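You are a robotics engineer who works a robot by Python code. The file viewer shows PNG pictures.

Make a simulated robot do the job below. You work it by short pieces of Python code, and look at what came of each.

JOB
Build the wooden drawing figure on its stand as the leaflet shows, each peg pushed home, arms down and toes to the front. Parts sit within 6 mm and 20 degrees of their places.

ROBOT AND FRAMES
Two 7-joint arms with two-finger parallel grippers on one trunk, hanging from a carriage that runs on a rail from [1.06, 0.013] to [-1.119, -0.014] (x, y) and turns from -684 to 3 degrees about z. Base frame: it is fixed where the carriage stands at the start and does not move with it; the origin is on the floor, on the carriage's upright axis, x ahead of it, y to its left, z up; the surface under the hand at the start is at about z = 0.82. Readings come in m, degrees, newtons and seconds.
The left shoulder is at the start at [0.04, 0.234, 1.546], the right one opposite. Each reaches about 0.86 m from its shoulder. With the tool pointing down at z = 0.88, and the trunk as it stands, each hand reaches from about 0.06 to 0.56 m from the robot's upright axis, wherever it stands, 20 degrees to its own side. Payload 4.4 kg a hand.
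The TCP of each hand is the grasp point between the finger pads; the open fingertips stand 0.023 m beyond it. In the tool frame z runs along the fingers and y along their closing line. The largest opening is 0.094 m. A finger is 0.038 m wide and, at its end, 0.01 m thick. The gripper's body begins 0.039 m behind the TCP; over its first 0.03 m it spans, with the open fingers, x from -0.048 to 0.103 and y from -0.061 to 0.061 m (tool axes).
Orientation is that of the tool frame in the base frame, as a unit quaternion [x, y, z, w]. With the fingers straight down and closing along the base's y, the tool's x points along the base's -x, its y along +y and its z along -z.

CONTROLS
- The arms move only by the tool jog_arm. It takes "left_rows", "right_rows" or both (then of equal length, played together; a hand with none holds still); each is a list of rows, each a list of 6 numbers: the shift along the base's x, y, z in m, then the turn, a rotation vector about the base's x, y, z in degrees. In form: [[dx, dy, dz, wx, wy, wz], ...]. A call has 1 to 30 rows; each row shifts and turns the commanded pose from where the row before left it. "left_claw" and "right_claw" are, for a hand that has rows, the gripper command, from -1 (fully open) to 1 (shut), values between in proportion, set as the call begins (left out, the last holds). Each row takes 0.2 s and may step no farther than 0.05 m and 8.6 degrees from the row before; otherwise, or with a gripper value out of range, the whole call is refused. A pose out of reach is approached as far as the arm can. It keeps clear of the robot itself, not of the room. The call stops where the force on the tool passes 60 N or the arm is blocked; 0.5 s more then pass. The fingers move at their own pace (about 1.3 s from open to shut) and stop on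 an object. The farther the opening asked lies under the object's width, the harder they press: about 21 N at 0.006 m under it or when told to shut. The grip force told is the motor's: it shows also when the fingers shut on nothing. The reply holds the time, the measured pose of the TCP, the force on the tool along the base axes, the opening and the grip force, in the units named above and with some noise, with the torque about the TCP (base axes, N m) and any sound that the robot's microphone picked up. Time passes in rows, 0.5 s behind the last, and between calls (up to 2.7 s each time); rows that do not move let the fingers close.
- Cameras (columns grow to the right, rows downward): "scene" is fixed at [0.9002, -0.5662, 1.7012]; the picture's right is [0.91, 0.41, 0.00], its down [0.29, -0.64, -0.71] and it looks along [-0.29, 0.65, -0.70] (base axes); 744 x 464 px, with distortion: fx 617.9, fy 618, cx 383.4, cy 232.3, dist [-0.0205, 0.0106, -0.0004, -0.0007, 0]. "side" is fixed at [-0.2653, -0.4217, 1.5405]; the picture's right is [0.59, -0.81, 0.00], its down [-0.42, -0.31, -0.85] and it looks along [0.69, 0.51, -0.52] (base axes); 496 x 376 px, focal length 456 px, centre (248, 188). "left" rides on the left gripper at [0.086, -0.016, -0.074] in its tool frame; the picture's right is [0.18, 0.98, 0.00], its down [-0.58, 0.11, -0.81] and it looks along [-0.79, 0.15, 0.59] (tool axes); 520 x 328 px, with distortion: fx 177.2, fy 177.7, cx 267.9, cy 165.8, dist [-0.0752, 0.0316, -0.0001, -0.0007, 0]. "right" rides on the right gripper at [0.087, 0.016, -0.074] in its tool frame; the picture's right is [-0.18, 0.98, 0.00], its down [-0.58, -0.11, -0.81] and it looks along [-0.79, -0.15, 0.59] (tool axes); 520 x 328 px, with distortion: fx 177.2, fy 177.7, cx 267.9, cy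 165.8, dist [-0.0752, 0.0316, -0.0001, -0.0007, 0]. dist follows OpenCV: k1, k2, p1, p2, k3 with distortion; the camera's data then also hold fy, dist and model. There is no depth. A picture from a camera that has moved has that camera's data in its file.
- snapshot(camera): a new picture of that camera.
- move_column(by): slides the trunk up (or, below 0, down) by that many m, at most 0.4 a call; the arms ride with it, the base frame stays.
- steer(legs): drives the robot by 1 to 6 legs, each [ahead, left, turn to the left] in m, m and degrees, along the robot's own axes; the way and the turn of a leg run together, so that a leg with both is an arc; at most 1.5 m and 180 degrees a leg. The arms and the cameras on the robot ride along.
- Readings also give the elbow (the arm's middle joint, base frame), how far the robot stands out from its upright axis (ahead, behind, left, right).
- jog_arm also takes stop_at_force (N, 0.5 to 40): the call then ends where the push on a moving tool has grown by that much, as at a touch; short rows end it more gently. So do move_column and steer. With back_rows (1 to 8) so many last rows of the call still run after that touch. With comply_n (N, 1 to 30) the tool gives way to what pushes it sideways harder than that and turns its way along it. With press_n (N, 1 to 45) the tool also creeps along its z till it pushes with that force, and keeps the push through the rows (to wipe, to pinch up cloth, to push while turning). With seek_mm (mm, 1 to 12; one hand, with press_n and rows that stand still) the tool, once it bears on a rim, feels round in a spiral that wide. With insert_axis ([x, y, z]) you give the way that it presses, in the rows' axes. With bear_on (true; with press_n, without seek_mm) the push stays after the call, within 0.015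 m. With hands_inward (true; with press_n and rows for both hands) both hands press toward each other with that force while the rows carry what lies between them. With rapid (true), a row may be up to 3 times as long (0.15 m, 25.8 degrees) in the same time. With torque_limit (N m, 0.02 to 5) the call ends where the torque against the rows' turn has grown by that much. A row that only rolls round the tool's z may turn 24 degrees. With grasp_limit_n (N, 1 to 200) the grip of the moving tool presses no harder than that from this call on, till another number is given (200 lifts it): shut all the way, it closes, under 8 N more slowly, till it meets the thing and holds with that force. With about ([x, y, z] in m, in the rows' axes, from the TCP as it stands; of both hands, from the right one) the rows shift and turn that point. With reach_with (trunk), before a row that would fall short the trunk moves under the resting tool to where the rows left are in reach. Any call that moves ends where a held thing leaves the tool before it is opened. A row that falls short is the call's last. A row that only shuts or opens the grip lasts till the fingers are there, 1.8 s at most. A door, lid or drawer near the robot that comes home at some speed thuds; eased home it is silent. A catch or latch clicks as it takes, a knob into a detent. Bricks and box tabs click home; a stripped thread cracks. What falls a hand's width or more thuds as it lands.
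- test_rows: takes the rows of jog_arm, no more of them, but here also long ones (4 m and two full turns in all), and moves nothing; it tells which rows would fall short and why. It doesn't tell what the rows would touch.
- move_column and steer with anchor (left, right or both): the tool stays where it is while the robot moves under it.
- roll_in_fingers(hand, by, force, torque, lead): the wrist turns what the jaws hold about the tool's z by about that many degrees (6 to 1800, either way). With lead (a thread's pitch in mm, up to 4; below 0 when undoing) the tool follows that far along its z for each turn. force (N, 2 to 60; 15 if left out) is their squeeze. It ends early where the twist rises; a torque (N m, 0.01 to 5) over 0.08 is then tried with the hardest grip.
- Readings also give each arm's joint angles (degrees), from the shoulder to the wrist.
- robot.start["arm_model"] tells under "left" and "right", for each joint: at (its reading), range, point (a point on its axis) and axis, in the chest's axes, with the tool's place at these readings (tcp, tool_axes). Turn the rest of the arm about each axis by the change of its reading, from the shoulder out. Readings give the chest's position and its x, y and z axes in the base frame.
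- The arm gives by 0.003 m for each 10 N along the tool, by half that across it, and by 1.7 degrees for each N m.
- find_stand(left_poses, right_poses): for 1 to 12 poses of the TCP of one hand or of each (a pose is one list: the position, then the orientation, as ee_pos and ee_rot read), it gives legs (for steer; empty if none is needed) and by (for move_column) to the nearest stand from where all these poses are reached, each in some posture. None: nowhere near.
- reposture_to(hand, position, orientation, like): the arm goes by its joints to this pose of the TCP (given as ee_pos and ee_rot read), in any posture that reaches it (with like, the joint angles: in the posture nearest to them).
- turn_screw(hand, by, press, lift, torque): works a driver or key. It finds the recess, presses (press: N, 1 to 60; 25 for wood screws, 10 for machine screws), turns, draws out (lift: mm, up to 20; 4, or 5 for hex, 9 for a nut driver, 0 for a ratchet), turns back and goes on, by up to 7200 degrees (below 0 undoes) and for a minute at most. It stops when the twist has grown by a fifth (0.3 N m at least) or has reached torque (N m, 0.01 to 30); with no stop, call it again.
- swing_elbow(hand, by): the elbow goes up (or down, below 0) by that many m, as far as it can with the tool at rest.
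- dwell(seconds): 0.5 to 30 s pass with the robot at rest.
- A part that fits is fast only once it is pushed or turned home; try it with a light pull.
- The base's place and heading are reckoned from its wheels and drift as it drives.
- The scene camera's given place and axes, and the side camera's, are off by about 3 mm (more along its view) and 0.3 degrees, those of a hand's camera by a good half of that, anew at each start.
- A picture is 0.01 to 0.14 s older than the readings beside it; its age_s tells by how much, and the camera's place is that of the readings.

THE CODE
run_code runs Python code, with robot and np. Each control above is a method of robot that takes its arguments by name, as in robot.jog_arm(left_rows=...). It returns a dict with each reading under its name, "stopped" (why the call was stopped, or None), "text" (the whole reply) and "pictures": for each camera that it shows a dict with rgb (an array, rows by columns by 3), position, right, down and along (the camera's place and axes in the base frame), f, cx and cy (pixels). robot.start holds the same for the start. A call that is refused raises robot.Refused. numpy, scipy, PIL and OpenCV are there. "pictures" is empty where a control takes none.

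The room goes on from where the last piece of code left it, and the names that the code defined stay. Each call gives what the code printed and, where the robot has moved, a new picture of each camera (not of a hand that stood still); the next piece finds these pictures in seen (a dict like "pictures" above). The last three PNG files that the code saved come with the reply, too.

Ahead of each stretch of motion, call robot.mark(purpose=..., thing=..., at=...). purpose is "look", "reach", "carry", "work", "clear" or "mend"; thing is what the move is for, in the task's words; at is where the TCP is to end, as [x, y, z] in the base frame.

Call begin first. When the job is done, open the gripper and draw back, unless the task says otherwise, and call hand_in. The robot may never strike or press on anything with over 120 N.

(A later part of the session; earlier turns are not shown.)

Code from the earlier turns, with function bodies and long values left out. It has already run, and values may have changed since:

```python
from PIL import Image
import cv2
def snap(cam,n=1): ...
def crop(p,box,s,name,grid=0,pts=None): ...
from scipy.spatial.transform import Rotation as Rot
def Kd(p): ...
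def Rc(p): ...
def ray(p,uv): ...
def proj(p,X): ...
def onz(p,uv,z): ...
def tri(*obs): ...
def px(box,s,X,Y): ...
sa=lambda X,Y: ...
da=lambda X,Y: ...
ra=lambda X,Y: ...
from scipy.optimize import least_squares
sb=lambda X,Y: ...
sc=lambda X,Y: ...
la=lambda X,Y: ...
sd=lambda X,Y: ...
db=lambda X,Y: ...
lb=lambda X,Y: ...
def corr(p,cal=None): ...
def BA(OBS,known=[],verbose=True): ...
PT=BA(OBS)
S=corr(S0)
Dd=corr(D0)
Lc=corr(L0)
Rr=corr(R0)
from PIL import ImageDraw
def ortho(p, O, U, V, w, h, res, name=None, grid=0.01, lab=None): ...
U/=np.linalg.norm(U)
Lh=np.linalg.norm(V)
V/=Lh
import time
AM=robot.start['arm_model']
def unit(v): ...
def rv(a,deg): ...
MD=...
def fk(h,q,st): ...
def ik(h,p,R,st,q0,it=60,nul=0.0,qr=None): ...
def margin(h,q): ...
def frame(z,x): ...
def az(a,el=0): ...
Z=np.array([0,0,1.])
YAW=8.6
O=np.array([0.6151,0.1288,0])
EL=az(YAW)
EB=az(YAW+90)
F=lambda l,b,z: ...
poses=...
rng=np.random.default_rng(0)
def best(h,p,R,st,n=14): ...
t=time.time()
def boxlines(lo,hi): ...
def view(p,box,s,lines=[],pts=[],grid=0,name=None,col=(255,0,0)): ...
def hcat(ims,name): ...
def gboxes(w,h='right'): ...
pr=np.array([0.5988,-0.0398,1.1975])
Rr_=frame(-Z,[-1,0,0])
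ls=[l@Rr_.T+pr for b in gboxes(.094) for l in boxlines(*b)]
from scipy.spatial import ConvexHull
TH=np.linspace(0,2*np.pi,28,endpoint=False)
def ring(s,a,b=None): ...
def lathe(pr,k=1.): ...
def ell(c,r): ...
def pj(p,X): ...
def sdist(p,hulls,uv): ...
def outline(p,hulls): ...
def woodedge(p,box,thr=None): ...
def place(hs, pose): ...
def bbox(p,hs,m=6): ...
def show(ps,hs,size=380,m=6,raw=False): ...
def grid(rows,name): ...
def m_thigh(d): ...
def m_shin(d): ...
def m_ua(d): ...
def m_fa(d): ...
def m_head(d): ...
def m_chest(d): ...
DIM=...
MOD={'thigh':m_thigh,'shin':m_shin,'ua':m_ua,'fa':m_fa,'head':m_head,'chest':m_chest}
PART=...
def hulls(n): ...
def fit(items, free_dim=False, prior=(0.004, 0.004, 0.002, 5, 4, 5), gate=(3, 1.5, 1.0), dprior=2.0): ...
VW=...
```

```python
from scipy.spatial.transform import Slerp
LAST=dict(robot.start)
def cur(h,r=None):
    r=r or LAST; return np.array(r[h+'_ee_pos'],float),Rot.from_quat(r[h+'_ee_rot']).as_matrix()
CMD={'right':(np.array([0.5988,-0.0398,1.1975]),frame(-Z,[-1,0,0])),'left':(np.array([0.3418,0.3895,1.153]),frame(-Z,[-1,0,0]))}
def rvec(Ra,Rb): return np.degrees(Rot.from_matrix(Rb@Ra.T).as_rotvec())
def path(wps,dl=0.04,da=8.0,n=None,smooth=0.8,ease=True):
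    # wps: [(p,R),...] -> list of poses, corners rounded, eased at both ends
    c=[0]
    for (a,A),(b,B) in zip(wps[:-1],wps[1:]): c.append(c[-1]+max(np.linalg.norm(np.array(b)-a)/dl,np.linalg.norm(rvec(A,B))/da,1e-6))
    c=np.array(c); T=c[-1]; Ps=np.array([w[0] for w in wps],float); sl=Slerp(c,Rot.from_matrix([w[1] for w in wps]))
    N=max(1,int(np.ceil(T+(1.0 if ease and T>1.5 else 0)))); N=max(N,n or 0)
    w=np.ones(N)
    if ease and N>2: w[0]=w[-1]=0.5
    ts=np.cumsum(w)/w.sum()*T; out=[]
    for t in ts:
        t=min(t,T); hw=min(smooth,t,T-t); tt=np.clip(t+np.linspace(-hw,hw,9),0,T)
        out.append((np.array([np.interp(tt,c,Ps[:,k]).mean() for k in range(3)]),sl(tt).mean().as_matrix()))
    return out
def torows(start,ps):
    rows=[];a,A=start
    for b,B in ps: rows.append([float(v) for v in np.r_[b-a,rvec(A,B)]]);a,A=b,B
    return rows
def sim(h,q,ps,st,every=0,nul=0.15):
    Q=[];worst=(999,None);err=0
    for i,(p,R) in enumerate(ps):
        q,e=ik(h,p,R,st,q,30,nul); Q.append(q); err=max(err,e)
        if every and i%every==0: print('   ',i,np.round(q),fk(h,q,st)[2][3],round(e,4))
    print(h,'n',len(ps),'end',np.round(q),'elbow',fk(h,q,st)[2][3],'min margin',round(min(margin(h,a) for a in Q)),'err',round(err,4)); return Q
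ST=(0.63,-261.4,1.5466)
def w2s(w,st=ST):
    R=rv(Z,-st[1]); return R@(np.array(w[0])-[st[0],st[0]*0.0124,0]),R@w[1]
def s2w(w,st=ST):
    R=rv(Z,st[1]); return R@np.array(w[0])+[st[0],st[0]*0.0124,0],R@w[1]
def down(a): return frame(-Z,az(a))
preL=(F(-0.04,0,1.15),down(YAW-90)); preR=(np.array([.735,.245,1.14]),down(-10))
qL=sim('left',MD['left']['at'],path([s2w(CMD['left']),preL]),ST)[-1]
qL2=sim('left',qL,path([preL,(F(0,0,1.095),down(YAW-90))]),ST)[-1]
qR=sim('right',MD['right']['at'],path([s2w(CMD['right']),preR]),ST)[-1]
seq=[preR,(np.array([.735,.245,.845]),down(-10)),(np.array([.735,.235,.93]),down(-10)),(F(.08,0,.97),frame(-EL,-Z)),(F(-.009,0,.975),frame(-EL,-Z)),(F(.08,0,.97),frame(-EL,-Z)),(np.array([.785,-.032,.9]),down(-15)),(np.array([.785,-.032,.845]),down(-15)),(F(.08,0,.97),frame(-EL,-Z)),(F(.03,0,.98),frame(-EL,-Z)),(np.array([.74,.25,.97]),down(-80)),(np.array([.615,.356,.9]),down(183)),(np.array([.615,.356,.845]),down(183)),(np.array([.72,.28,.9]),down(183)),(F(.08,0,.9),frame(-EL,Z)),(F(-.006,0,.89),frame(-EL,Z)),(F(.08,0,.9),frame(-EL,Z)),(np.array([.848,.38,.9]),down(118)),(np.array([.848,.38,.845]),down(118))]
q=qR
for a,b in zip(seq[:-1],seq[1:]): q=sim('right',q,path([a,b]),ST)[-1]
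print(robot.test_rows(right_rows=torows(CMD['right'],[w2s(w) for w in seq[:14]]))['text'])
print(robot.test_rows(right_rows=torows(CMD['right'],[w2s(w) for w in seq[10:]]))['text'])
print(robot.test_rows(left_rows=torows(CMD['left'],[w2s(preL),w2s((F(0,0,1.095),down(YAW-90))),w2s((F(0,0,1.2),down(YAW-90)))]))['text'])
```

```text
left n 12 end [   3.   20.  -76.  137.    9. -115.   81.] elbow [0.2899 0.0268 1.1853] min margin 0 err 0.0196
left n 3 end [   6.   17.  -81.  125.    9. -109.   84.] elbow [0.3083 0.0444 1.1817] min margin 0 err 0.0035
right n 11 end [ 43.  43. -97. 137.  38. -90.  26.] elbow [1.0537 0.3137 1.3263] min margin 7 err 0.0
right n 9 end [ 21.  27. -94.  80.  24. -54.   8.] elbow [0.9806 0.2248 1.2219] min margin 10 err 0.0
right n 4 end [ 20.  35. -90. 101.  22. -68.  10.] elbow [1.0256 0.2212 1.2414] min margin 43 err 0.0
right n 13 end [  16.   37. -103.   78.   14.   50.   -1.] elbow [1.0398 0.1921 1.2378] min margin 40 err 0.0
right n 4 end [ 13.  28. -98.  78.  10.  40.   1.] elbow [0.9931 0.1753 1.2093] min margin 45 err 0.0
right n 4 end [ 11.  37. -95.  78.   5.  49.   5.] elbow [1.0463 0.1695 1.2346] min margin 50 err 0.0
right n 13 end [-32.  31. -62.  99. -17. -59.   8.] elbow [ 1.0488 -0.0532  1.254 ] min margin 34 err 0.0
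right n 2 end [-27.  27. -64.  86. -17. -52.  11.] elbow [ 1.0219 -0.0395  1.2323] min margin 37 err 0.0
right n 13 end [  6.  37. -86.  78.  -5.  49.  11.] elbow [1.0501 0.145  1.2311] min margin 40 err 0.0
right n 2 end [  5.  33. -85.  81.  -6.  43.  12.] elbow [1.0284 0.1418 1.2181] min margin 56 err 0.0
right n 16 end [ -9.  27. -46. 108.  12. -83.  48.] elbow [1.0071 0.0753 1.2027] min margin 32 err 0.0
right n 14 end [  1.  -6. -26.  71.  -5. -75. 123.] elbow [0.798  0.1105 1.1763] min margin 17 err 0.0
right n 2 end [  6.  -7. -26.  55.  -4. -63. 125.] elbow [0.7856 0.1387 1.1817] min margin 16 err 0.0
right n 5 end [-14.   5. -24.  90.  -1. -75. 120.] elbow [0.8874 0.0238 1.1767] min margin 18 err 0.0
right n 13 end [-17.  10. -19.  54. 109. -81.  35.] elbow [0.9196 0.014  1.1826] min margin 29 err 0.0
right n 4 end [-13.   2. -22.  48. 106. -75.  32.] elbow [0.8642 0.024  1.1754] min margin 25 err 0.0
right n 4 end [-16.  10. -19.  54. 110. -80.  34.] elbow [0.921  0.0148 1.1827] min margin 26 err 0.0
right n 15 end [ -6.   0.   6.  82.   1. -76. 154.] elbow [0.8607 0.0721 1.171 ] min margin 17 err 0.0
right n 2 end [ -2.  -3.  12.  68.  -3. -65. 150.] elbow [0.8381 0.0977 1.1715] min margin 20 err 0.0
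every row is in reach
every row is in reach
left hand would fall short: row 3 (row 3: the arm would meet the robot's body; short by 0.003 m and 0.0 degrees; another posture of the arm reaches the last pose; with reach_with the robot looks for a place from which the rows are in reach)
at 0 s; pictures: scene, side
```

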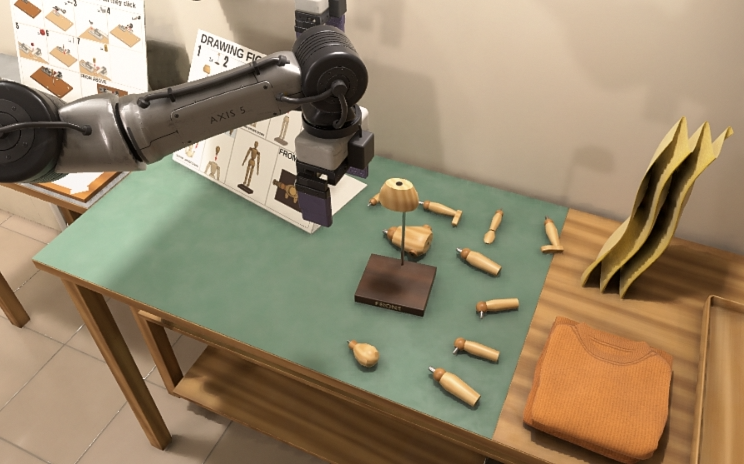

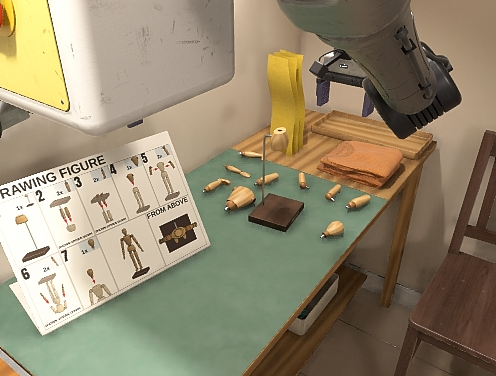

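```python
print('wall base',onz(S,(60,230),0),onz(S,(10,210),0))
def Rpart(pose): return rv(Z,pose[3])@rv([0,1,0],-pose[4])@rv([1,0,0],pose[5])
def grasp(n,s,xs,lean=0.,tip=0.0015,side=0.,ZT=0.8205):
    # s: place along the part (mm); xs=+1: tool x away from the peg; lean>0: fingers point away from the peg end
    pose=PART[n][1]; Rp=Rpart(np.r_[pose[:5],0]); a=Rp[:,0]; u=Rp[:,2]
    z=rv(a,side)@(-u*np.cos(np.radians(lean))+a*np.sin(np.radians(lean))); R=frame(z,xs*a); c=pose[:3]+a*s*1e-3
    low=min((R@[x,y,0.023])[2] for x in(-.018,.018) for y in(-.024,.024))
    t=(ZT+tip-low-c[2])/z[2]; return c+t*z,R
def rel(n,g): pose=PART[n][1]; return g[1].T@(pose[:3]-g[0]),g[1].T@Rpart(pose)
def tool_for(r,tp): R=tp[1]@r[1].T; return tp[0]-R@r[0],R
def fr_xz(x,z): x=unit(x); z=unit(z-x*(x@z)); return np.c_[x,np.cross(z,x),z]
c15,s15=np.cos(np.radians(15)),np.sin(np.radians(15))
armdir=lambda sg:-Z*c15+sg*EL*s15
T_uaF=(F(.046,0,1.142),fr_xz(armdir(1),-EB)); T_uaN=(F(-.046,0,1.142),fr_xz(armdir(-1),EB))
T_faF=(T_uaF[0]+.072*armdir(1),fr_xz(armdir(1),EL)); T_faN=(T_uaN[0]+.072*armdir(-1),fr_xz(armdir(-1),-EL))
PART['fa1'][1]=np.array([.478,.319,.83,66,-4,0]); DIM['fa']=np.array([7.5,7.5,9,8,5.8,92.]); PART['fa2'][1]=np.array([.7335,.398,.83,-88.9,-4,0])
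def tst(h,seq,q0=None,st=ST):
    t=robot.test_rows(**{h+'_rows':torows(CMD[h],[w2s((w[0]+Z*(1.5466-st[2]),w[1]),st) for w in seq])})['text']; print(t)
    q=qR if h=='right' else qL
    return sim(h,q,path([preR if h=='right' else preL]+seq),st)[-1]
up=lambda g,d=0.08:(g[0]+Z*d,g[1])
for xs in(1,-1):
  for lean in(0,25):
    g=grasp('ua1',46,xs,lean); t=tool_for(rel('ua1',g),T_uaN); print('uaN right',xs,lean,t[0],t[1][:,2])
    mid=(F(.05,.12,1.05),Slerp([0,1],Rot.from_matrix([g[1],t[1]]))(.5).as_matrix())
    tst('right',[(preR[0],down(-80)),up(g),g,up(g),mid,(t[0]-.03*EL+.04*EB,t[1]),t])
for xs in(1,-1):
    g=grasp('ua2',46,xs,15); t=tool_for(rel('ua2',g),T_uaF); print('uaF right',xs)
    tst('right',[(preR[0],down(-80)),up(g),g,up(g),(t[0]+.03*EL,t[1]),t])
    g=grasp('fa2',28,xs,0); t=tool_for(rel('fa2',g),T_faF); print('faF right',xs)
    tst('right',[preR,up(g),g,up(g),t])
    g=grasp('fa1',28,xs,0); t=tool_for(rel('fa1',g),T_faN); print('faN left',xs)
    tst('left',[(F(-.12,.05,1.1),down(-90)),up(g),g,up(g),t])
```

```text
wall base [-0.9777  0.4953  0.    ] [-1.2531  0.4988  0.    ]
uaN right 1 0 [0.5505 0.1357 1.0989] [ 0.4251 -0.9019 -0.0765]
every row is in reach
right n 45 end [  37.   -2. -100.   71.  118. -107. -126.] elbow [0.7803 0.2919 1.2438] min margin 5 err 0.0
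uaN right 1 25 [0.5515 0.1394 1.1086] [ 0.2771 -0.8338 -0.4775]
every row is in reach
right n 45 end [  41.    5.  -98.   91.  101.  -91. -117.] elbow [0.8218 0.3215 1.2586] min margin 7 err 0.0
uaN right -1 0 [0.5505 0.1357 1.0989] [ 0.4251 -0.9019 -0.0765]
every row is in reach
right n 38 end [  37.   -2. -100.   71.  118. -107.   53.] elbow [0.7801 0.2926 1.2444] min margin 4 err 0.0
uaN right -1 25 [0.5515 0.1394 1.1086] [ 0.2771 -0.8338 -0.4775]
every row is in reach
right n 39 end [ 37.   5. -94.  91.  98. -95.  64.] elbow [0.8263 0.3064 1.2463] min margin 7 err 0.0
uaF right 1
every row is in reach
right n 37 end [-19.  34. -82. 117. -87. -69.  77.] elbow [1.0546 0.0095 1.2361] min margin 7 err 0.0
faF right 1
every row is in reach
right n 30 end [  3.  51. -80. 108. -27.  20.  34.] elbow [1.1203 0.1398 1.2859] min margin 9 err 0.0
faN left 1
left hand would fall short: row 5 (row 5: the arm would meet the robot's body; short by 0.22 m and 112.0 degrees; another posture of the arm reaches the last pose; with reach_with the robot looks for a place from which the rows are in reach)
left n 44 end [  52.  -23.  147.  109.  -57. -112.  142.] elbow [0.4827 0.2886 1.3084] min margin 0 err 0.3889
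uaF right -1
every row is in reach
right n 39 end [-62.   1. -24. 117.  22.  15. 124.] elbow [ 0.8995 -0.2329  1.3469] min margin 1 err 0.0
faF right -1
every row is in reach
right n 33 end [ -14.   46.  -58.  108.  -57.   29. -122.] elbow [1.1135 0.0711 1.2733] min margin 9 err 0.0
faN left -1
every row is in reach
left n 31 end [-24.  39. -42. 108. 107. -39.  68.] elbow [ 0.1918 -0.1236  1.2593] min margin 0 err 0.0
at 0 s; pictures: scene, side
```

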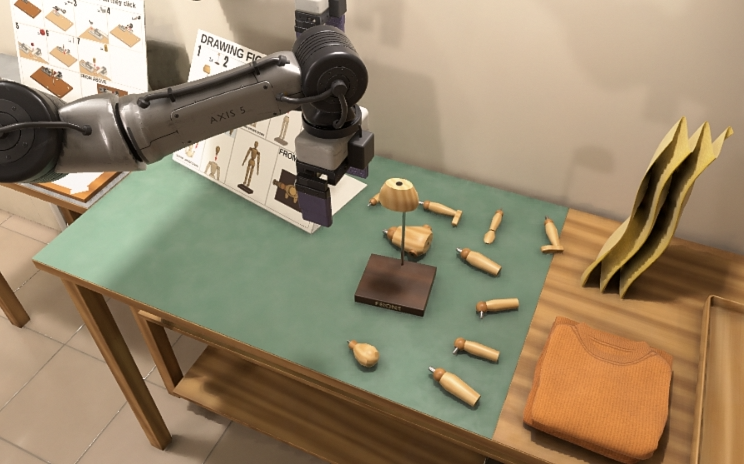

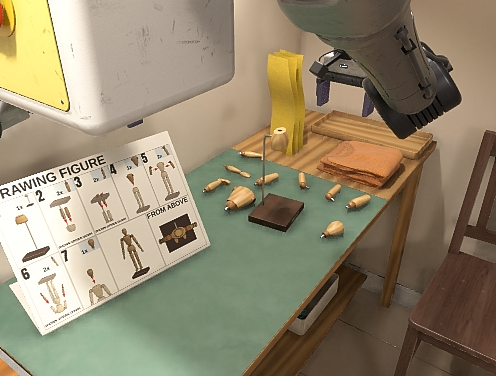

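```python
claw=lambda w: float(np.clip(1-2*w/0.094,-1,1))
LOG=[]
def rep(r,hs=('left','right')):
    global LAST
    LAST={**LAST,**{k:v for k,v in r.items() if k!='pictures'}}; LOG.append({k:v for k,v in r.items() if k!='pictures'})
    print(r['text'])
def jog(right=None,left=None,wr=None,wl=None,quiet=False,**kw):
    # right/left: lists of poses in the robot's reckoned frame
    n=max(len(right or []),len(left or [])); a={}
    for h,ps,w in(('right',right,wr),('left',left,wl)):
        if ps:
            ps=list(ps)+[ps[-1]]*(n-len(ps)); a[h+'_rows']=torows(CMD[h],ps)
            if w is not None: a[h+'_claw']=claw(w)
    r=robot.jog_arm(**a,**kw); rep(r)
    for h,ps in(('right',right),('left',left)):
        if ps:
            CMD[h]=ps[-1]; p,R=cur(h); print(h,'meas-cmd mm',(p-CMD[h][0])*1000,'deg',rvec(CMD[h][1],R))
    return r
preR=(np.array([.725,.245,1.13]),down(-9)); preL=(F(-0.03,0,1.135),down(YAW-90))
pl=path([CMD['left'],(np.array([.31,.24,1.15]),CMD['left'][1]),w2s(preL)])
prr=path([CMD['right'],(np.array([.45,-.11,1.16]),down(180+25)),w2s(preR)],n=len(pl))
pl=path([CMD['left'],(np.array([.31,.24,1.15]),CMD['left'][1]),w2s(preL)],n=len(prr))
print(len(pl),len(prr),w2s(preL)[0],w2s(preR)[0])
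print(robot.test_rows(left_rows=torows(CMD['left'],pl),right_rows=torows(CMD['right'],prr))['text'])
robot.mark(purpose='reach',thing='first thigh and the stand (hands drawn in for the drive)',at=w2s(preR)[0].tolist())
r=jog(right=prr[:5],left=pl[:5],wr=0.055,wl=0)
```

```text
12 12 [0.1219 0.0266 1.135 ] [ 0.2203 -0.1294  1.13  ]
every row is in reach
time_s: 1.1
left_ee_pos: [0.3315, 0.3431, 1.1516]
left_ee_rot: [0.0, 1.0, 0.001, 0.0]
left_contact_force: [0.3, -0.3, -0.1]
left_ft_torque: [0.02, -0.02, 0.0]
left_grip_width: 0.0265
left_gripper_force: 0.1
left_joint angles: [-7.6, 32.3, -2.0, 123.5, 33.7, -109.8, 19.8]
left_elbow: [0.0308, 0.4345, 1.2297]
right_ee_pos: [0.5593, -0.0583, 1.1874]
right_ee_rot: [-0.059, 0.998, -0.003, 0.002]
right_contact_force: [0.5, -0.6, -1.1]
right_ft_torque: [0.03, 0.01, -0.01]
right_grip_width: 0.055
right_gripper_force: 0.0
right_joint angles: [46.2, 10.7, -51.2, 78.9, 40.8, -102.4, 40.2]
right_elbow: [0.3214, -0.2811, 1.3009]
left joints allow a turn about the tool's z of: [220.0, -160.0]
right joints allow a turn about the tool's z of: [160.0, -230.0]
the left forearm leant on something, up to 18 N
trunk travel left (down, up): [-0.683, 0.087]
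robot x, y, heading: [0.0032, 0.0035, -0.1]
stands out: [0.612, 0.094, 0.51, 0.362]
chest position: [0.0002, 0.0003, 1.5466]
chest axes: [[1.0, -0.0001, 0.0004], [0.0001, 1.0, -0.0004], [-0.0004, 0.0004, 1.0]]
stops so far: 1
stopped in row 4 (left hand): the arm was blocked (forearm on something outside); the commanded pose is now the measured one
right meas-cmd mm [107.5356  47.9915  26.0538] deg [ -0.2873  -0.2995 -18.2213]
left meas-cmd mm [ 39.0956 122.5755   3.0009] deg [ 0.1146 -0.      0.    ]
at 1 s; pictures: scene, right, left, side
```

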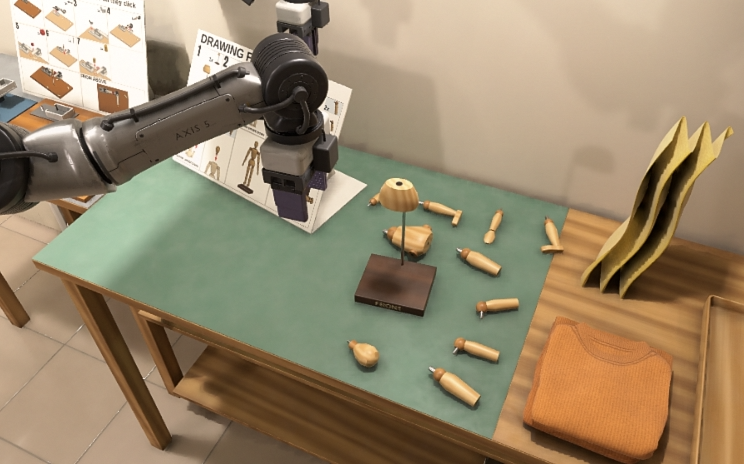

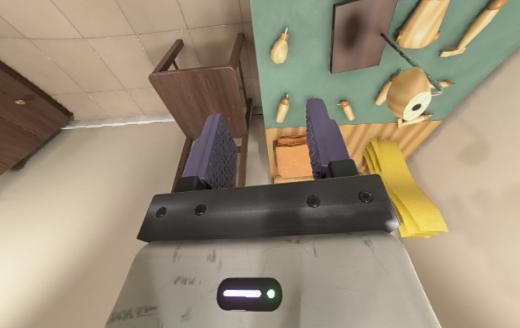

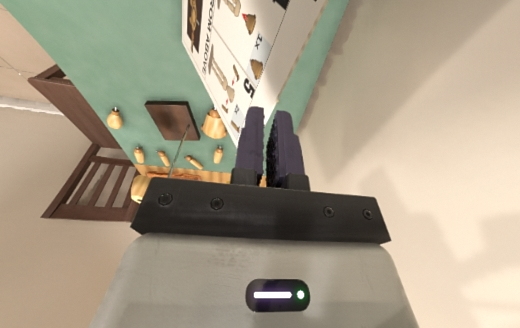

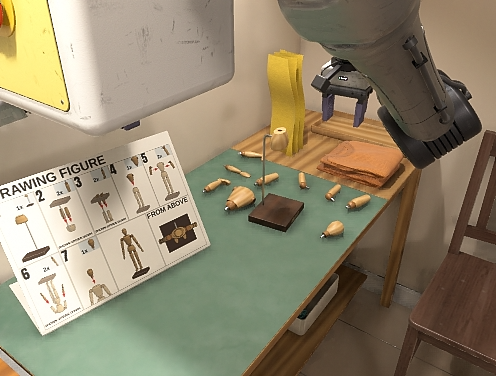

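```python
def sync(*hs):
    for h in hs: CMD[h]=cur(h)
sync('left','right')
def sn(cam,n=5):
    p=snap(cam,n); p['cam']=cam; return p
S1=sn('scene');R1=sn('right');L1=sn('left')
ST0=(0,0,1.5466)
for h in('left','right'):
    p0,R0_=fk(h,MD[h]['at'],ST0)[:2]
    print(LAST[h+'_joint angles'],LAST[h+'_elbow'],fk(h,np.array(LAST[h+'_joint angles']),ST0)[0],fk(h,np.array(LAST[h+'_joint angles']),ST0)[2][3])
    for nul in(0,0.05): sim(h,MD[h]['at'],path([(p0,R0_),cur(h)],dl=.005),ST0,nul=nul)
q=np.array(LAST['left_joint angles'])
Q=sim('left',q,path([CMD['left'],w2s(preL)],dl=.02),ST0,every=2,nul=0)
Q=sim('right',np.array(LAST['right_joint angles']),path([CMD['right'],w2s(preR)],dl=.02),ST0,every=2,nul=0)
def selfmotion(h,q,st,sg,n=12,step=0.08):
    p,R=fk(h,q,st)[:2]; out=[]
    for i in range(n):
        p1,R1,P,A=fk(h,q,st); J=np.r_[np.cross(A,p1-P).T,A.T]; v=np.linalg.svd(J)[2][-1]; v*=np.sign(v[1])*sg
        q,e=ik(h,p,R,st,q+np.degrees(step*v)); out.append(q); print('  ',np.round(q),fk(h,q,st)[2][3],round(e,4))
    return out
_=selfmotion('left',q,ST0,-1)
ortho(corr(S1),PT['lfBL']-V*Lh,U,V,.42,.3,.0003,'a.png',0)
```

```text
[-7.6, 32.3, -2.0, 123.5, 33.7, -109.8, 19.8] [0.0308, 0.4345, 1.2297] [0.3313 0.3435 1.1513] [0.029  0.4336 1.2281]
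left n 11 end [  -8.   26.    3.  124.   28. -114.   13.] elbow [0.0268 0.3969 1.208 ] min margin 1 err 0.0
left n 11 end [  -7.   39.   -7.  124.   39. -105.   26.] elbow [0.0352 0.4661 1.2507] min margin 4 err 0.0
[46.2, 10.7, -51.2, 78.9, 40.8, -102.4, 40.2] [0.3214, -0.2811, 1.3009] [ 0.5581 -0.0581  1.1878] [ 0.3225 -0.2799  1.3029]
right n 10 end [  46.   11.  -51.   79.   41. -102.   40.] elbow [ 0.3235 -0.28    1.3041] min margin 13 err 0.0001
right n 10 end [ 51.  14. -59.  79.  48. -98.  45.] elbow [ 0.3371 -0.2966  1.325 ] min margin 15 err 0.0
    0 [  -8.   32.   -3.  125.   33. -110.   21.] [0.0256 0.4299 1.226 ] 0.0
    2 [ -10.   29.   -6.  129.   30. -111.   24.] [0.0119 0.4152 1.2183] 0.0
    4 [ -12.   27.  -10.  133.   25. -112.   27.] [-0.001   0.3992  1.2114] 0.0
    6 [ -14.   24.  -15.  136.   21. -113.   30.] [-0.0134  0.382   1.2051] 0.0
    8 [ -15.   22.  -21.  138.   15. -114.   33.] [-0.0255  0.3637  1.1998] 0.0
    10 [ -17.   19.  -27.  139.    9. -115.   36.] [-0.0373  0.3444  1.1956] 0.0
    12 [ -18.   17.  -34.  139.    3. -115.   38.] [-0.0487  0.3249  1.1928] 0.0008
    14 [ -20.   14.  -40.  139.   -3. -115.   41.] [-0.0605  0.3041  1.1912] 0.0006
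    16 [ -21.   11.  -46.  137.   -9. -115.   43.] [-0.072   0.2832  1.1912] 0.0
    18 [ -22.    8.  -52.  135.  -14. -114.   46.] [-0.0831  0.2622  1.1926] 0.0
left n 20 end [ -22.    7.  -54.  134.  -15. -114.   46.] elbow [-0.0858  0.2569  1.1931] min margin 0 err 0.0009
    0 [  45.   12.  -52.   81.   41. -103.   39.] [ 0.3183 -0.2858  1.2994] 0.0
    2 [  42.   15.  -53.   90.   42. -104.   37.] [ 0.2997 -0.3102  1.2858] 0.0
    4 [  39.   19.  -55.   98.   43. -105.   34.] [ 0.2814 -0.3331  1.276 ] 0.0
    6 [  36.   23.  -57.  105.   43. -105.   31.] [ 0.2635 -0.3546  1.2694] 0.0
    8 [  34.   26.  -60.  112.   43. -104.   28.] [ 0.2459 -0.3749  1.2654] 0.0
    10 [  31.   29.  -62.  118.   42. -103.   24.] [ 0.2289 -0.3939  1.2635] 0.0
    12 [  29.   32.  -66.  123.   41. -102.   21.] [ 0.2124 -0.4115  1.2634] 0.0
    14 [  27.   35.  -69.  128.   38. -101.   18.] [ 0.1963 -0.4275  1.2646] 0.0
    16 [  25.   38.  -74.  132.   35. -100.   14.] [ 0.1805 -0.4418  1.2665] 0.0
    18 [ 23.  40. -77. 135.  32. -99.  11.] [ 0.1688 -0.4514  1.2681] 0.0
right n 19 end [ 23.  40. -77. 135.  32. -99.  11.] elbow [ 0.1688 -0.4514  1.2681] min margin 9 err 0.0
   [  -8.   30.   -0.  124.   32. -111.   17.] [0.0277 0.4207 1.2205] 0.0
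   [  -8.   27.    1.  124.   30. -113.   15.] [0.0269 0.4077 1.2134] 0.0
   [  -8.   25.    3.  124.   28. -114.   12.] [0.0266 0.3945 1.2068] 0.0
   [  -7.   23.    4.  124.   26. -115.   10.] [0.0267 0.3829 1.2016] 0.0001
   [  -7.   23.    4.  124.   26. -115.   10.] [0.0267 0.3827 1.2015] 0.0002
   [  -7.   23.    4.  124.   26. -115.   10.] [0.0267 0.3827 1.2015] 0.0002
   [  -7.   23.    4.  124.   26. -115.   10.] [0.0267 0.3827 1.2015] 0.0002
   [  -7.   23.    4.  124.   26. -115.   10.] [0.0267 0.3827 1.2015] 0.0002
   [  -7.   23.    4.  124.   26. -115.   10.] [0.0267 0.3827 1.2015] 0.0002
   [  -7.   23.    4.  124.   26. -115.   10.] [0.0267 0.3827 1.2015] 0.0002
   [  -7.   23.    4.  124.   26. -115.   10.] [0.0267 0.3827 1.2015] 0.0002
   [  -7.   23.    4.  124.   26. -115.   10.] [0.0267 0.3827 1.2015] 0.0002
at 1 s; pictures: a.png
```

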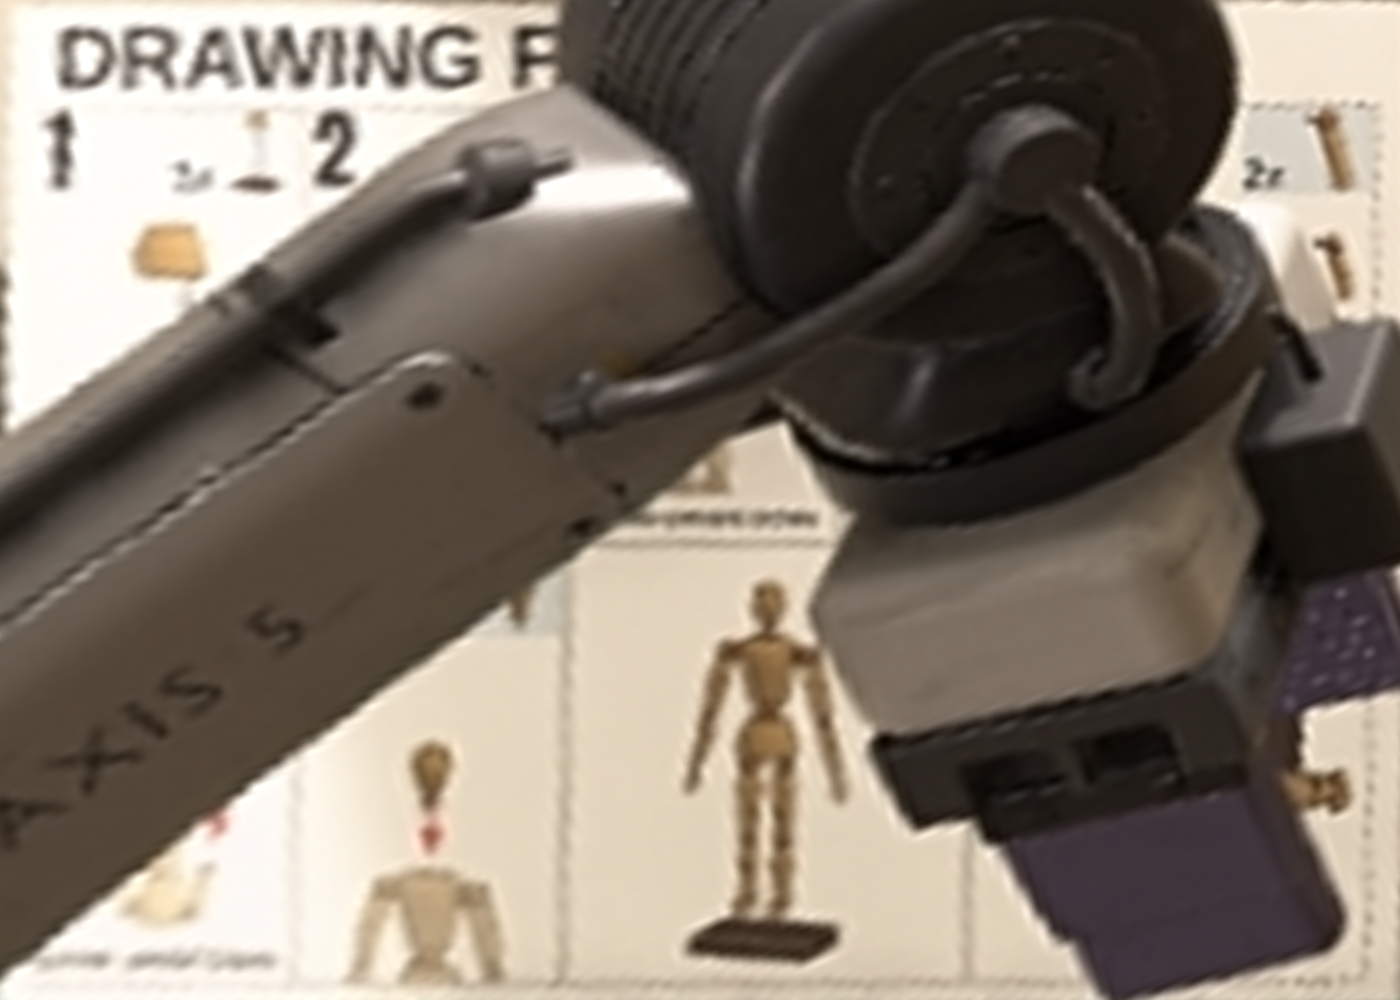

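```python
robot.mark(purpose='mend',thing='left forearm off the wall, first part of the turn toward the stand',at=(rv(Z,-70)@cur('left')[0]).tolist())
r=robot.steer(legs=[[0,0,-70]]); rep(r)
```

```text
time_s: 4.7
left_ee_pos: [0.4324, -0.1991, 1.1503]
left_ee_rot: [0.577, 0.816, 0.002, 0.001]
left_contact_force: [0.3, -1.5, 0.0]
left_ft_torque: [-0.01, 0.01, 0.0]
left_grip_width: 0.0
left_gripper_force: 16.6
left_joint angles: [-7.7, 32.3, -2.0, 123.5, 33.4, -109.7, 19.9]
left_elbow: [0.4159, 0.1178, 1.2286]
right_ee_pos: [0.1294, -0.5464, 1.187]
right_ee_rot: [0.531, 0.848, -0.004, 0.001]
right_contact_force: [0.8, -0.4, 0.6]
right_ft_torque: [-0.02, -0.01, -0.02]
right_grip_width: 0.055
right_gripper_force: 0.0
right_joint angles: [46.2, 10.7, -51.2, 78.9, 40.8, -102.2, 40.3]
right_elbow: [-0.1586, -0.4008, 1.304]
trunk travel left (down, up): [-0.683, 0.087]
robot x, y, heading: [-0.001, -0.0005, -70.8]
stands out: [0.612, 0.094, 0.51, 0.361]
chest position: [-0.0005, 0.0006, 1.5466]
chest axes: [[0.3301, -0.944, 0.0001], [0.944, 0.3301, -0.0003], [0.0003, 0.0002, 1.0]]
stops so far: 1
at 5 s; pictures: scene, right, left, side
```

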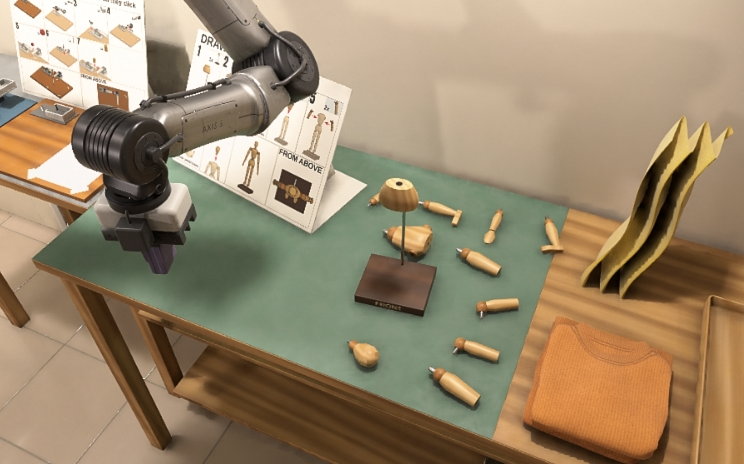

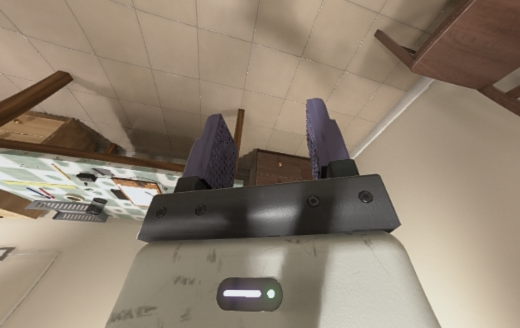

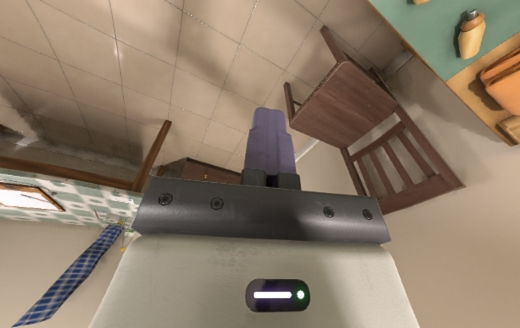

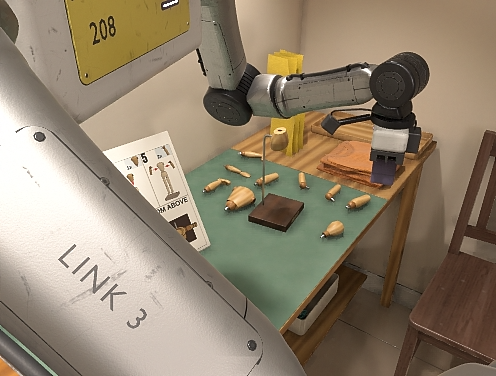

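```python
sync('left','right')
S2=sn('scene',8); D2=sn('side',8)
hcat([ortho(corr(S2),PT['lfBL']-V*0.145+U*0.17,U,V,.25,.145,.0002,None,0)],'a.png')
def stand(): c=LAST['chest position']; a=LAST['chest axes'][0]; hd=LAST['robot x, y, heading'][2]; return (c[0],np.degrees(np.arctan2(a[1],a[0])),c[2])
def ik(h,p,R,st,q0,it=60,nul=0.0,zone=10.):
    q=np.array(q0,float); rg=MD[h]['rg']
    for k in range(it):
        p1,R1,P,A=fk(h,q,st); e=np.r_[p-p1,0.3*Rot.from_matrix(R@R1.T).as_rotvec()]
        if np.linalg.norm(e)<1e-4 and (nul==0 or k>5): break
        J=np.r_[np.cross(A,p1-P).T,0.3*A.T]; Ji=J.T@np.linalg.inv(J@J.T+1e-4*np.eye(6)); dq=Ji@e
        if nul and k<5:
            u=np.maximum(0,rg[:,0]+zone-q)-np.maximum(0,q-rg[:,1]+zone); dq+=(np.eye(7)-Ji@J)@np.radians(u)*nul
        dq*=min(1,0.1/max(1e-9,np.abs(dq).max())); q=np.clip(q+np.degrees(dq),rg[:,0],rg[:,1])
    return q,np.linalg.norm(e)
def sim(h,q,ps,st,every=0,nul=2.,say=True):
    Q=[];err=0
    for i,(p,R) in enumerate(ps):
        q,e=ik(h,p,R,st,q,30,nul); Q.append(q); err=max(err,e)
        if every and i%every==0: print('   ',i,np.round(q),fk(h,q,st)[2][3],round(e,4))
    if say: print(h,'n',len(ps),'end',np.round(q),'elbow',fk(h,q,st)[2][3],'min margin',round(min(margin(h,a) for a in Q)),'err',round(err,4))
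    return Q
qa=lambda h:np.array(LAST[h+'_joint angles'])
st=stand(); print(st)
tL=s2w(w2s(preL),st); tR=s2w(w2s(preR),st)
Q=sim('left',qa('left'),path([CMD['left'],tL]),st,every=1)
Q=sim('right',qa('right'),path([CMD['right'],tR]),st)
sm=selfmotion('right',Q[-1],ST0,-1,14,0.12)
```

```text
(-0.0005, np.float64(-70.72617668368335), 1.5466)
    0 [  -8.   37.   -8.  126.   36. -106.   28.] [0.4406 0.1241 1.2443] 0.0
    1 [  -9.   38.  -14.  130.   35. -106.   34.] [0.4415 0.1286 1.2462] 0.0
    2 [  -9.   38.  -20.  133.   33. -106.   40.] [0.4392 0.1289 1.2447] 0.0
    3 [  -8.   38.  -28.  136.   30. -106.   47.] [0.4363 0.1247 1.2416] 0.0
    4 [  -6.   37.  -36.  138.   27. -107.   53.] [0.4327 0.1157 1.2369] 0.0
    5 [  -3.   36.  -45.  139.   23. -108.   60.] [0.4276 0.1018 1.2306] 0.0
    6 [   0.   34.  -55.  139.   20. -109.   67.] [0.4199 0.0831 1.2229] 0.0
    7 [   4.   32.  -65.  139.   18. -111.   74.] [0.409  0.0597 1.2146] 0.0
    8 [   9.   28.  -74.  137.   17. -112.   82.] [0.3945 0.0314 1.2069] 0.0
    9 [  14.   23.  -84.  135.   17. -112.   91.] [ 0.3762 -0.0024  1.2013] 0.0
    10 [  19.   21.  -91.  134.   20. -111.   99.] [ 0.3716 -0.0389  1.2058] 0.0
left n 11 end [  19.   21.  -91.  134.   20. -111.   99.] elbow [ 0.3716 -0.0389  1.2058] min margin 3 err 0.0
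right n 10 end [ 23.  40. -77. 135.  32. -99.  11.] elbow [-0.3709 -0.3083  1.2681] min margin 9 err 0.0
   [  20.   39.  -73.  135.   30. -101.    8.] [ 0.1529 -0.4476  1.2584] 0.0
   [  16.   38.  -69.  135.   29. -102.    5.] [ 0.1368 -0.4426  1.2491] 0.0
   [  12.   37.  -65.  135.   27. -104.    2.] [ 0.1205 -0.4364  1.2401] 0.0
   [   9.   35.  -61.  135.   25. -106.   -1.] [ 0.1041 -0.429   1.2315] 0.0
   [   5.   34.  -57.  135.   24. -107.   -5.] [ 0.0876 -0.4203  1.2235] 0.0
   [   2.   32.  -53.  135.   21. -109.   -8.] [ 0.0712 -0.4103  1.216 ] 0.0
   [  -1.   30.  -49.  135.   19. -110.  -12.] [ 0.055  -0.3991  1.2091] 0.0
   [  -4.   27.  -46.  135.   17. -111.  -16.] [ 0.039  -0.3865  1.2029] 0.0
   [  -6.   25.  -43.  135.   14. -112.  -20.] [ 0.0234 -0.3728  1.1976] 0.0
   [  -9.   22.  -40.  135.   12. -113.  -24.] [ 0.0083 -0.3579  1.1931] 0.0
   [ -11.   20.  -37.  135.    9. -114.  -28.] [-0.0061 -0.3419  1.1894] 0.0
   [ -14.   17.  -34.  135.    6. -114.  -33.] [-0.0198 -0.3249  1.1868] 0.0
   [ -16.   14.  -32.  135.    3. -115.  -37.] [-0.0327 -0.3069  1.1851] 0.0
   [ -17.   11.  -29.  135.    1. -115.  -41.] [-0.0446 -0.2881  1.1844] 0.0
at 5 s; pictures: a.png
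```

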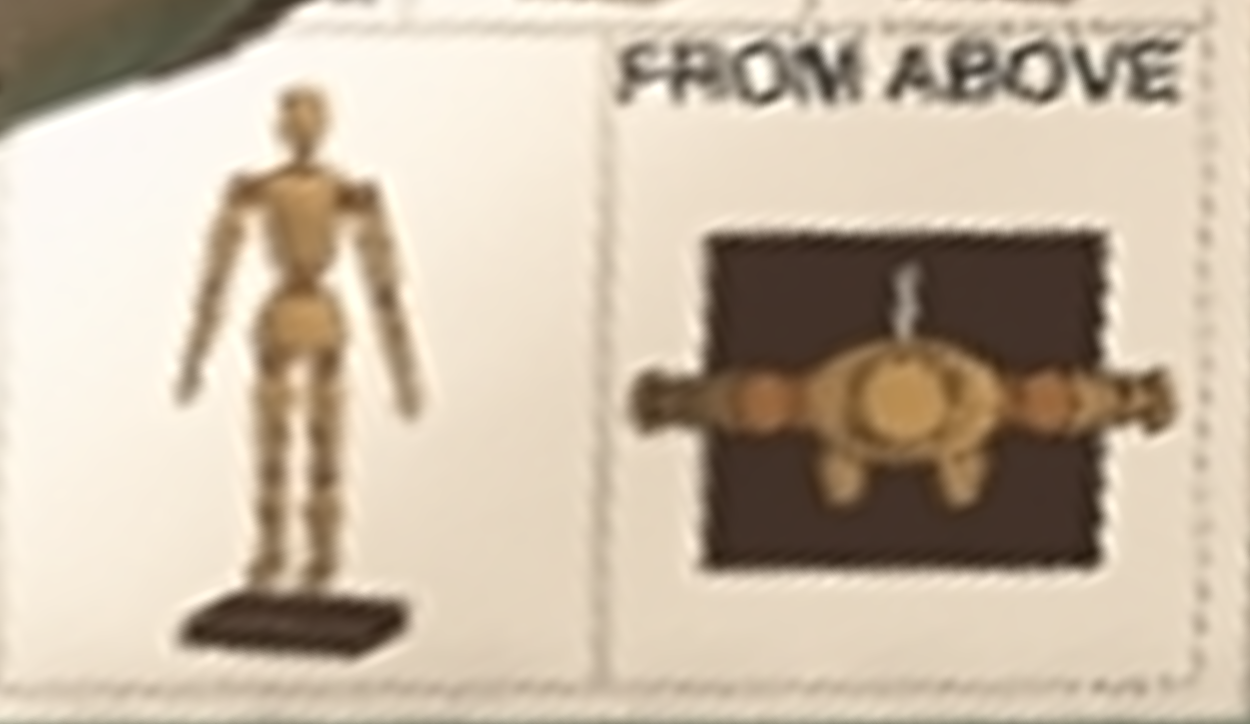

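```python
quat=lambda R:Rot.from_matrix(R).as_quat().tolist()
like=sm[8]
for t in np.linspace(0,1,5):
    f=fk('right',qa('right')*(1-t)+like*t,st); print(f[0],f[2][3])
pl=path([CMD['left'],tL])
tt=robot.test_rows(left_rows=torows(CMD['left'],pl))['text']; print(tt)
if tt.startswith('every'):
    robot.mark(purpose='reach',thing='first thigh (right hand drawn in for the drive)',at=tR[0].tolist())
    r=robot.reposture_to(hand='right',position=tR[0].tolist(),orientation=quat(tR[1]),like=like.tolist()); rep(r); sync('right')
    robot.mark(purpose='reach',thing='stand (left hand drawn in for the drive)',at=tL[0].tolist())
    r=jog(left=pl)
```

```text
[ 0.1294 -0.5462  1.1878] [-0.1583 -0.3968  1.3029]
[ 0.0913 -0.4737  1.1401] [-0.2019 -0.344   1.2485]
[ 0.0475 -0.3974  1.1146] [-0.2486 -0.2812  1.2119]
[-0.0002 -0.3217  1.1115] [-0.2969 -0.2133  1.1947]
[-0.0499 -0.2507  1.13  ] [-0.3447 -0.1451  1.1976]
every row is in reach
time_s: 7.4
left_ee_pos: [0.435, -0.1994, 1.1496]
left_ee_rot: [0.577, 0.817, 0.001, 0.002]
left_contact_force: [-0.1, -0.7, 0.3]
left_ft_torque: [0.01, 0.0, -0.01]
left_grip_width: 0.0
left_gripper_force: 17.3
left_joint angles: [-7.8, 32.2, -2.0, 123.6, 33.5, -109.6, 19.9]
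left_elbow: [0.4182, 0.1156, 1.2283]
right_ee_pos: [-0.0496, -0.2505, 1.1293]
right_ee_rot: [-0.015, 1.0, -0.003, -0.002]
right_contact_force: [0.2, -0.1, 0.1]
right_ft_torque: [0.0, 0.0, 0.0]
right_grip_width: 0.055
right_gripper_force: 0.1
right_joint angles: [-6.0, 25.6, -43.7, 135.1, 14.6, -111.9, -19.1]
right_elbow: [-0.347, -0.147, 1.2001]
trunk travel left (down, up): [-0.683, 0.087]
robot x, y, heading: [-0.001, -0.0004, -70.8]
stands out: [0.38, 0.094, 0.51, 0.455]
chest position: [-0.0002, 0.0007, 1.5463]
chest axes: [[0.3312, -0.9436, 0.0001], [0.9436, 0.3312, 0.0], [-0.0001, 0.0001, 1.0]]
stops so far: 1
time_s: 10.0
left_ee_pos: [0.0651, -0.1052, 1.1328]
left_ee_rot: [0.577, 0.816, 0.002, 0.004]
left_contact_force: [0.2, 0.1, -1.0]
left_ft_torque: [0.01, 0.01, -0.01]
left_grip_width: 0.0
left_gripper_force: 16.5
left_joint angles: [6.5, 19.6, -79.7, 133.6, 10.6, -115.4, 84.9]
left_elbow: [0.3397, 0.0289, 1.1842]
right_ee_pos: [-0.0494, -0.2505, 1.1292]
right_ee_rot: [-0.015, 1.0, -0.002, -0.001]
right_contact_force: [-0.2, -1.5, -0.3]
right_ft_torque: [0.02, 0.01, 0.01]
right_grip_width: 0.055
right_gripper_force: 0.0
right_joint angles: [-5.9, 25.6, -43.7, 134.9, 14.6, -111.8, -19.0]
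right_elbow: [-0.347, -0.147, 1.2001]
left joints allow a turn about the tool's z of: [340.0, -90.0]
trunk travel left (down, up): [-0.683, 0.087]
robot x, y, heading: [-0.0009, -0.0005, -70.8]
stands out: [0.274, 0.094, 0.404, 0.455]
chest position: [-0.0002, 0.0007, 1.547]
chest axes: [[0.3312, -0.9435, 0.0], [0.9435, 0.3312, 0.0001], [-0.0001, 0.0, 1.0]]
stops so far: 1
left meas-cmd mm [ 0.2301  1.0386 -2.2   ] deg [-0.0784 -0.5067  0.1973]
at 10 s; pictures: scene, right, left, side
```

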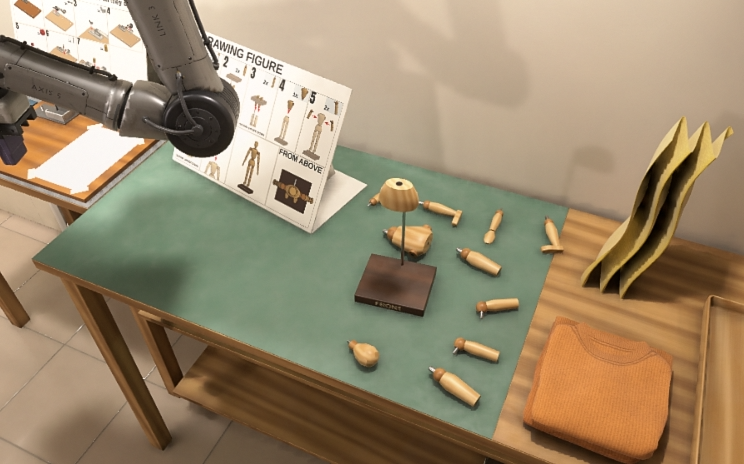

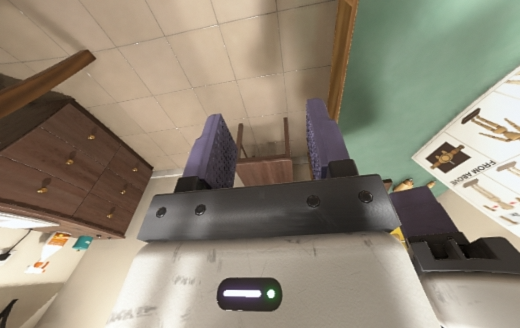

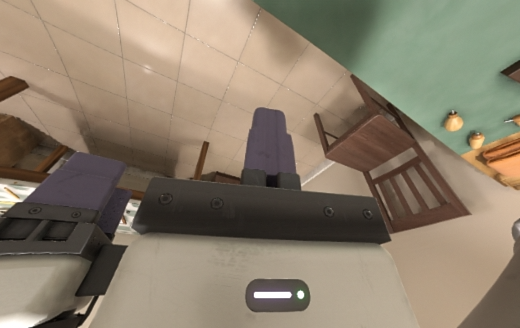

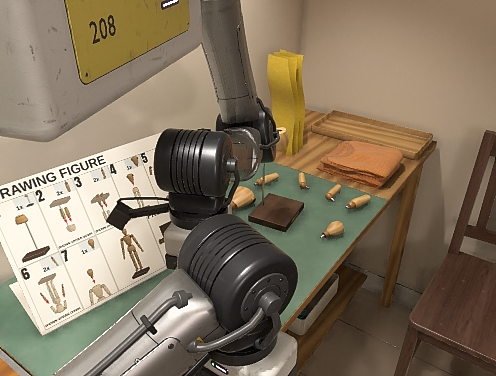

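```python
robot.mark(purpose='reach',thing='first thigh and the stand',at=preR[0].tolist())
a=np.radians(71.5)
r=robot.steer(legs=[[0.63*np.cos(a),0.63*np.sin(a),0],[0,0,-95],[0,0,-95]]); rep(r); sync('left','right')
```

```text
time_s: 21.3
left_ee_pos: [0.5848, 0.1225, 1.1348]
left_ee_rot: [0.781, -0.625, -0.002, 0.001]
left_contact_force: [-0.4, -0.4, -0.2]
left_ft_torque: [0.0, -0.02, -0.01]
left_grip_width: 0.0
left_gripper_force: 16.7
left_joint angles: [6.5, 19.6, -79.6, 133.6, 10.7, -115.3, 84.8]
left_elbow: [0.2926, 0.0212, 1.1857]
right_ee_pos: [0.7141, 0.2513, 1.1296]
right_ee_rot: [0.999, -0.044, 0.002, -0.002]
right_contact_force: [-0.5, 0.1, 0.2]
right_ft_torque: [-0.04, 0.02, 0.0]
right_grip_width: 0.055
right_gripper_force: 0.1
right_joint angles: [-6.0, 25.6, -43.7, 135.0, 14.6, -111.8, -19.0]
right_elbow: [0.9965, 0.1151, 1.1993]
trunk travel left (down, up): [-0.684, 0.086]
robot x, y, heading: [0.6368, 0.0095, 102.4]
stands out: [0.274, 0.094, 0.404, 0.455]
chest position: [0.6353, 0.008, 1.5459]
chest axes: [[-0.2163, 0.9763, 0.0], [-0.9763, -0.2163, -0.0001], [-0.0001, 0.0, 1.0]]
stops so far: 1
at 21 s; pictures: scene, right, left, side
```

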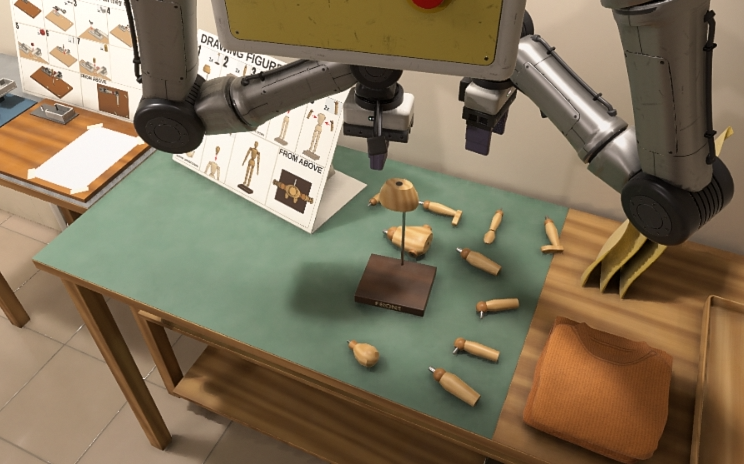

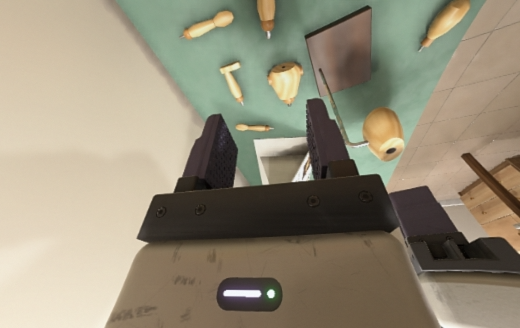

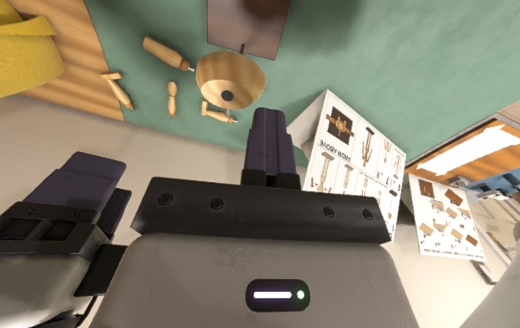

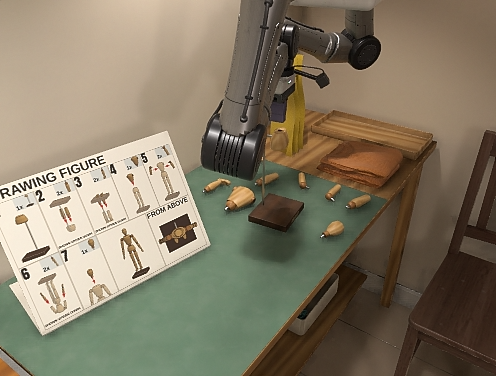

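```python
S3=sn('scene',6);D3=sn('side',6);R3=sn('right',8);L3=sn('left',8)
print(S3['position'],S3['along'],R3['position'],L3['position'])
allp=[PT[k] for k in PT]
view(corr(R3),(170,0,410,170),5,pts=allp,name='a.png')
view(corr(L3),(90,0,350,140),5,pts=allp,name='b.png')
ls=[l@cur(h)[1].T+cur(h)[0] for h,w in(('left',0),('right',.055)) for b in gboxes(w)[:2] for l in boxlines(*b)]
hcat([view(corr(S3),(330,70,530,220),5,ls),view(corr(R3),(400,0,480,70),5,pts=allp)],'c.png')
```

```text
[ 0.9002 -0.5662  1.7012] [-0.293   0.6466 -0.7043] [0.8004 0.2277 1.2043] [0.6206 0.0406 1.2097]
at 21 s; pictures: a.png, b.png, c.png
```

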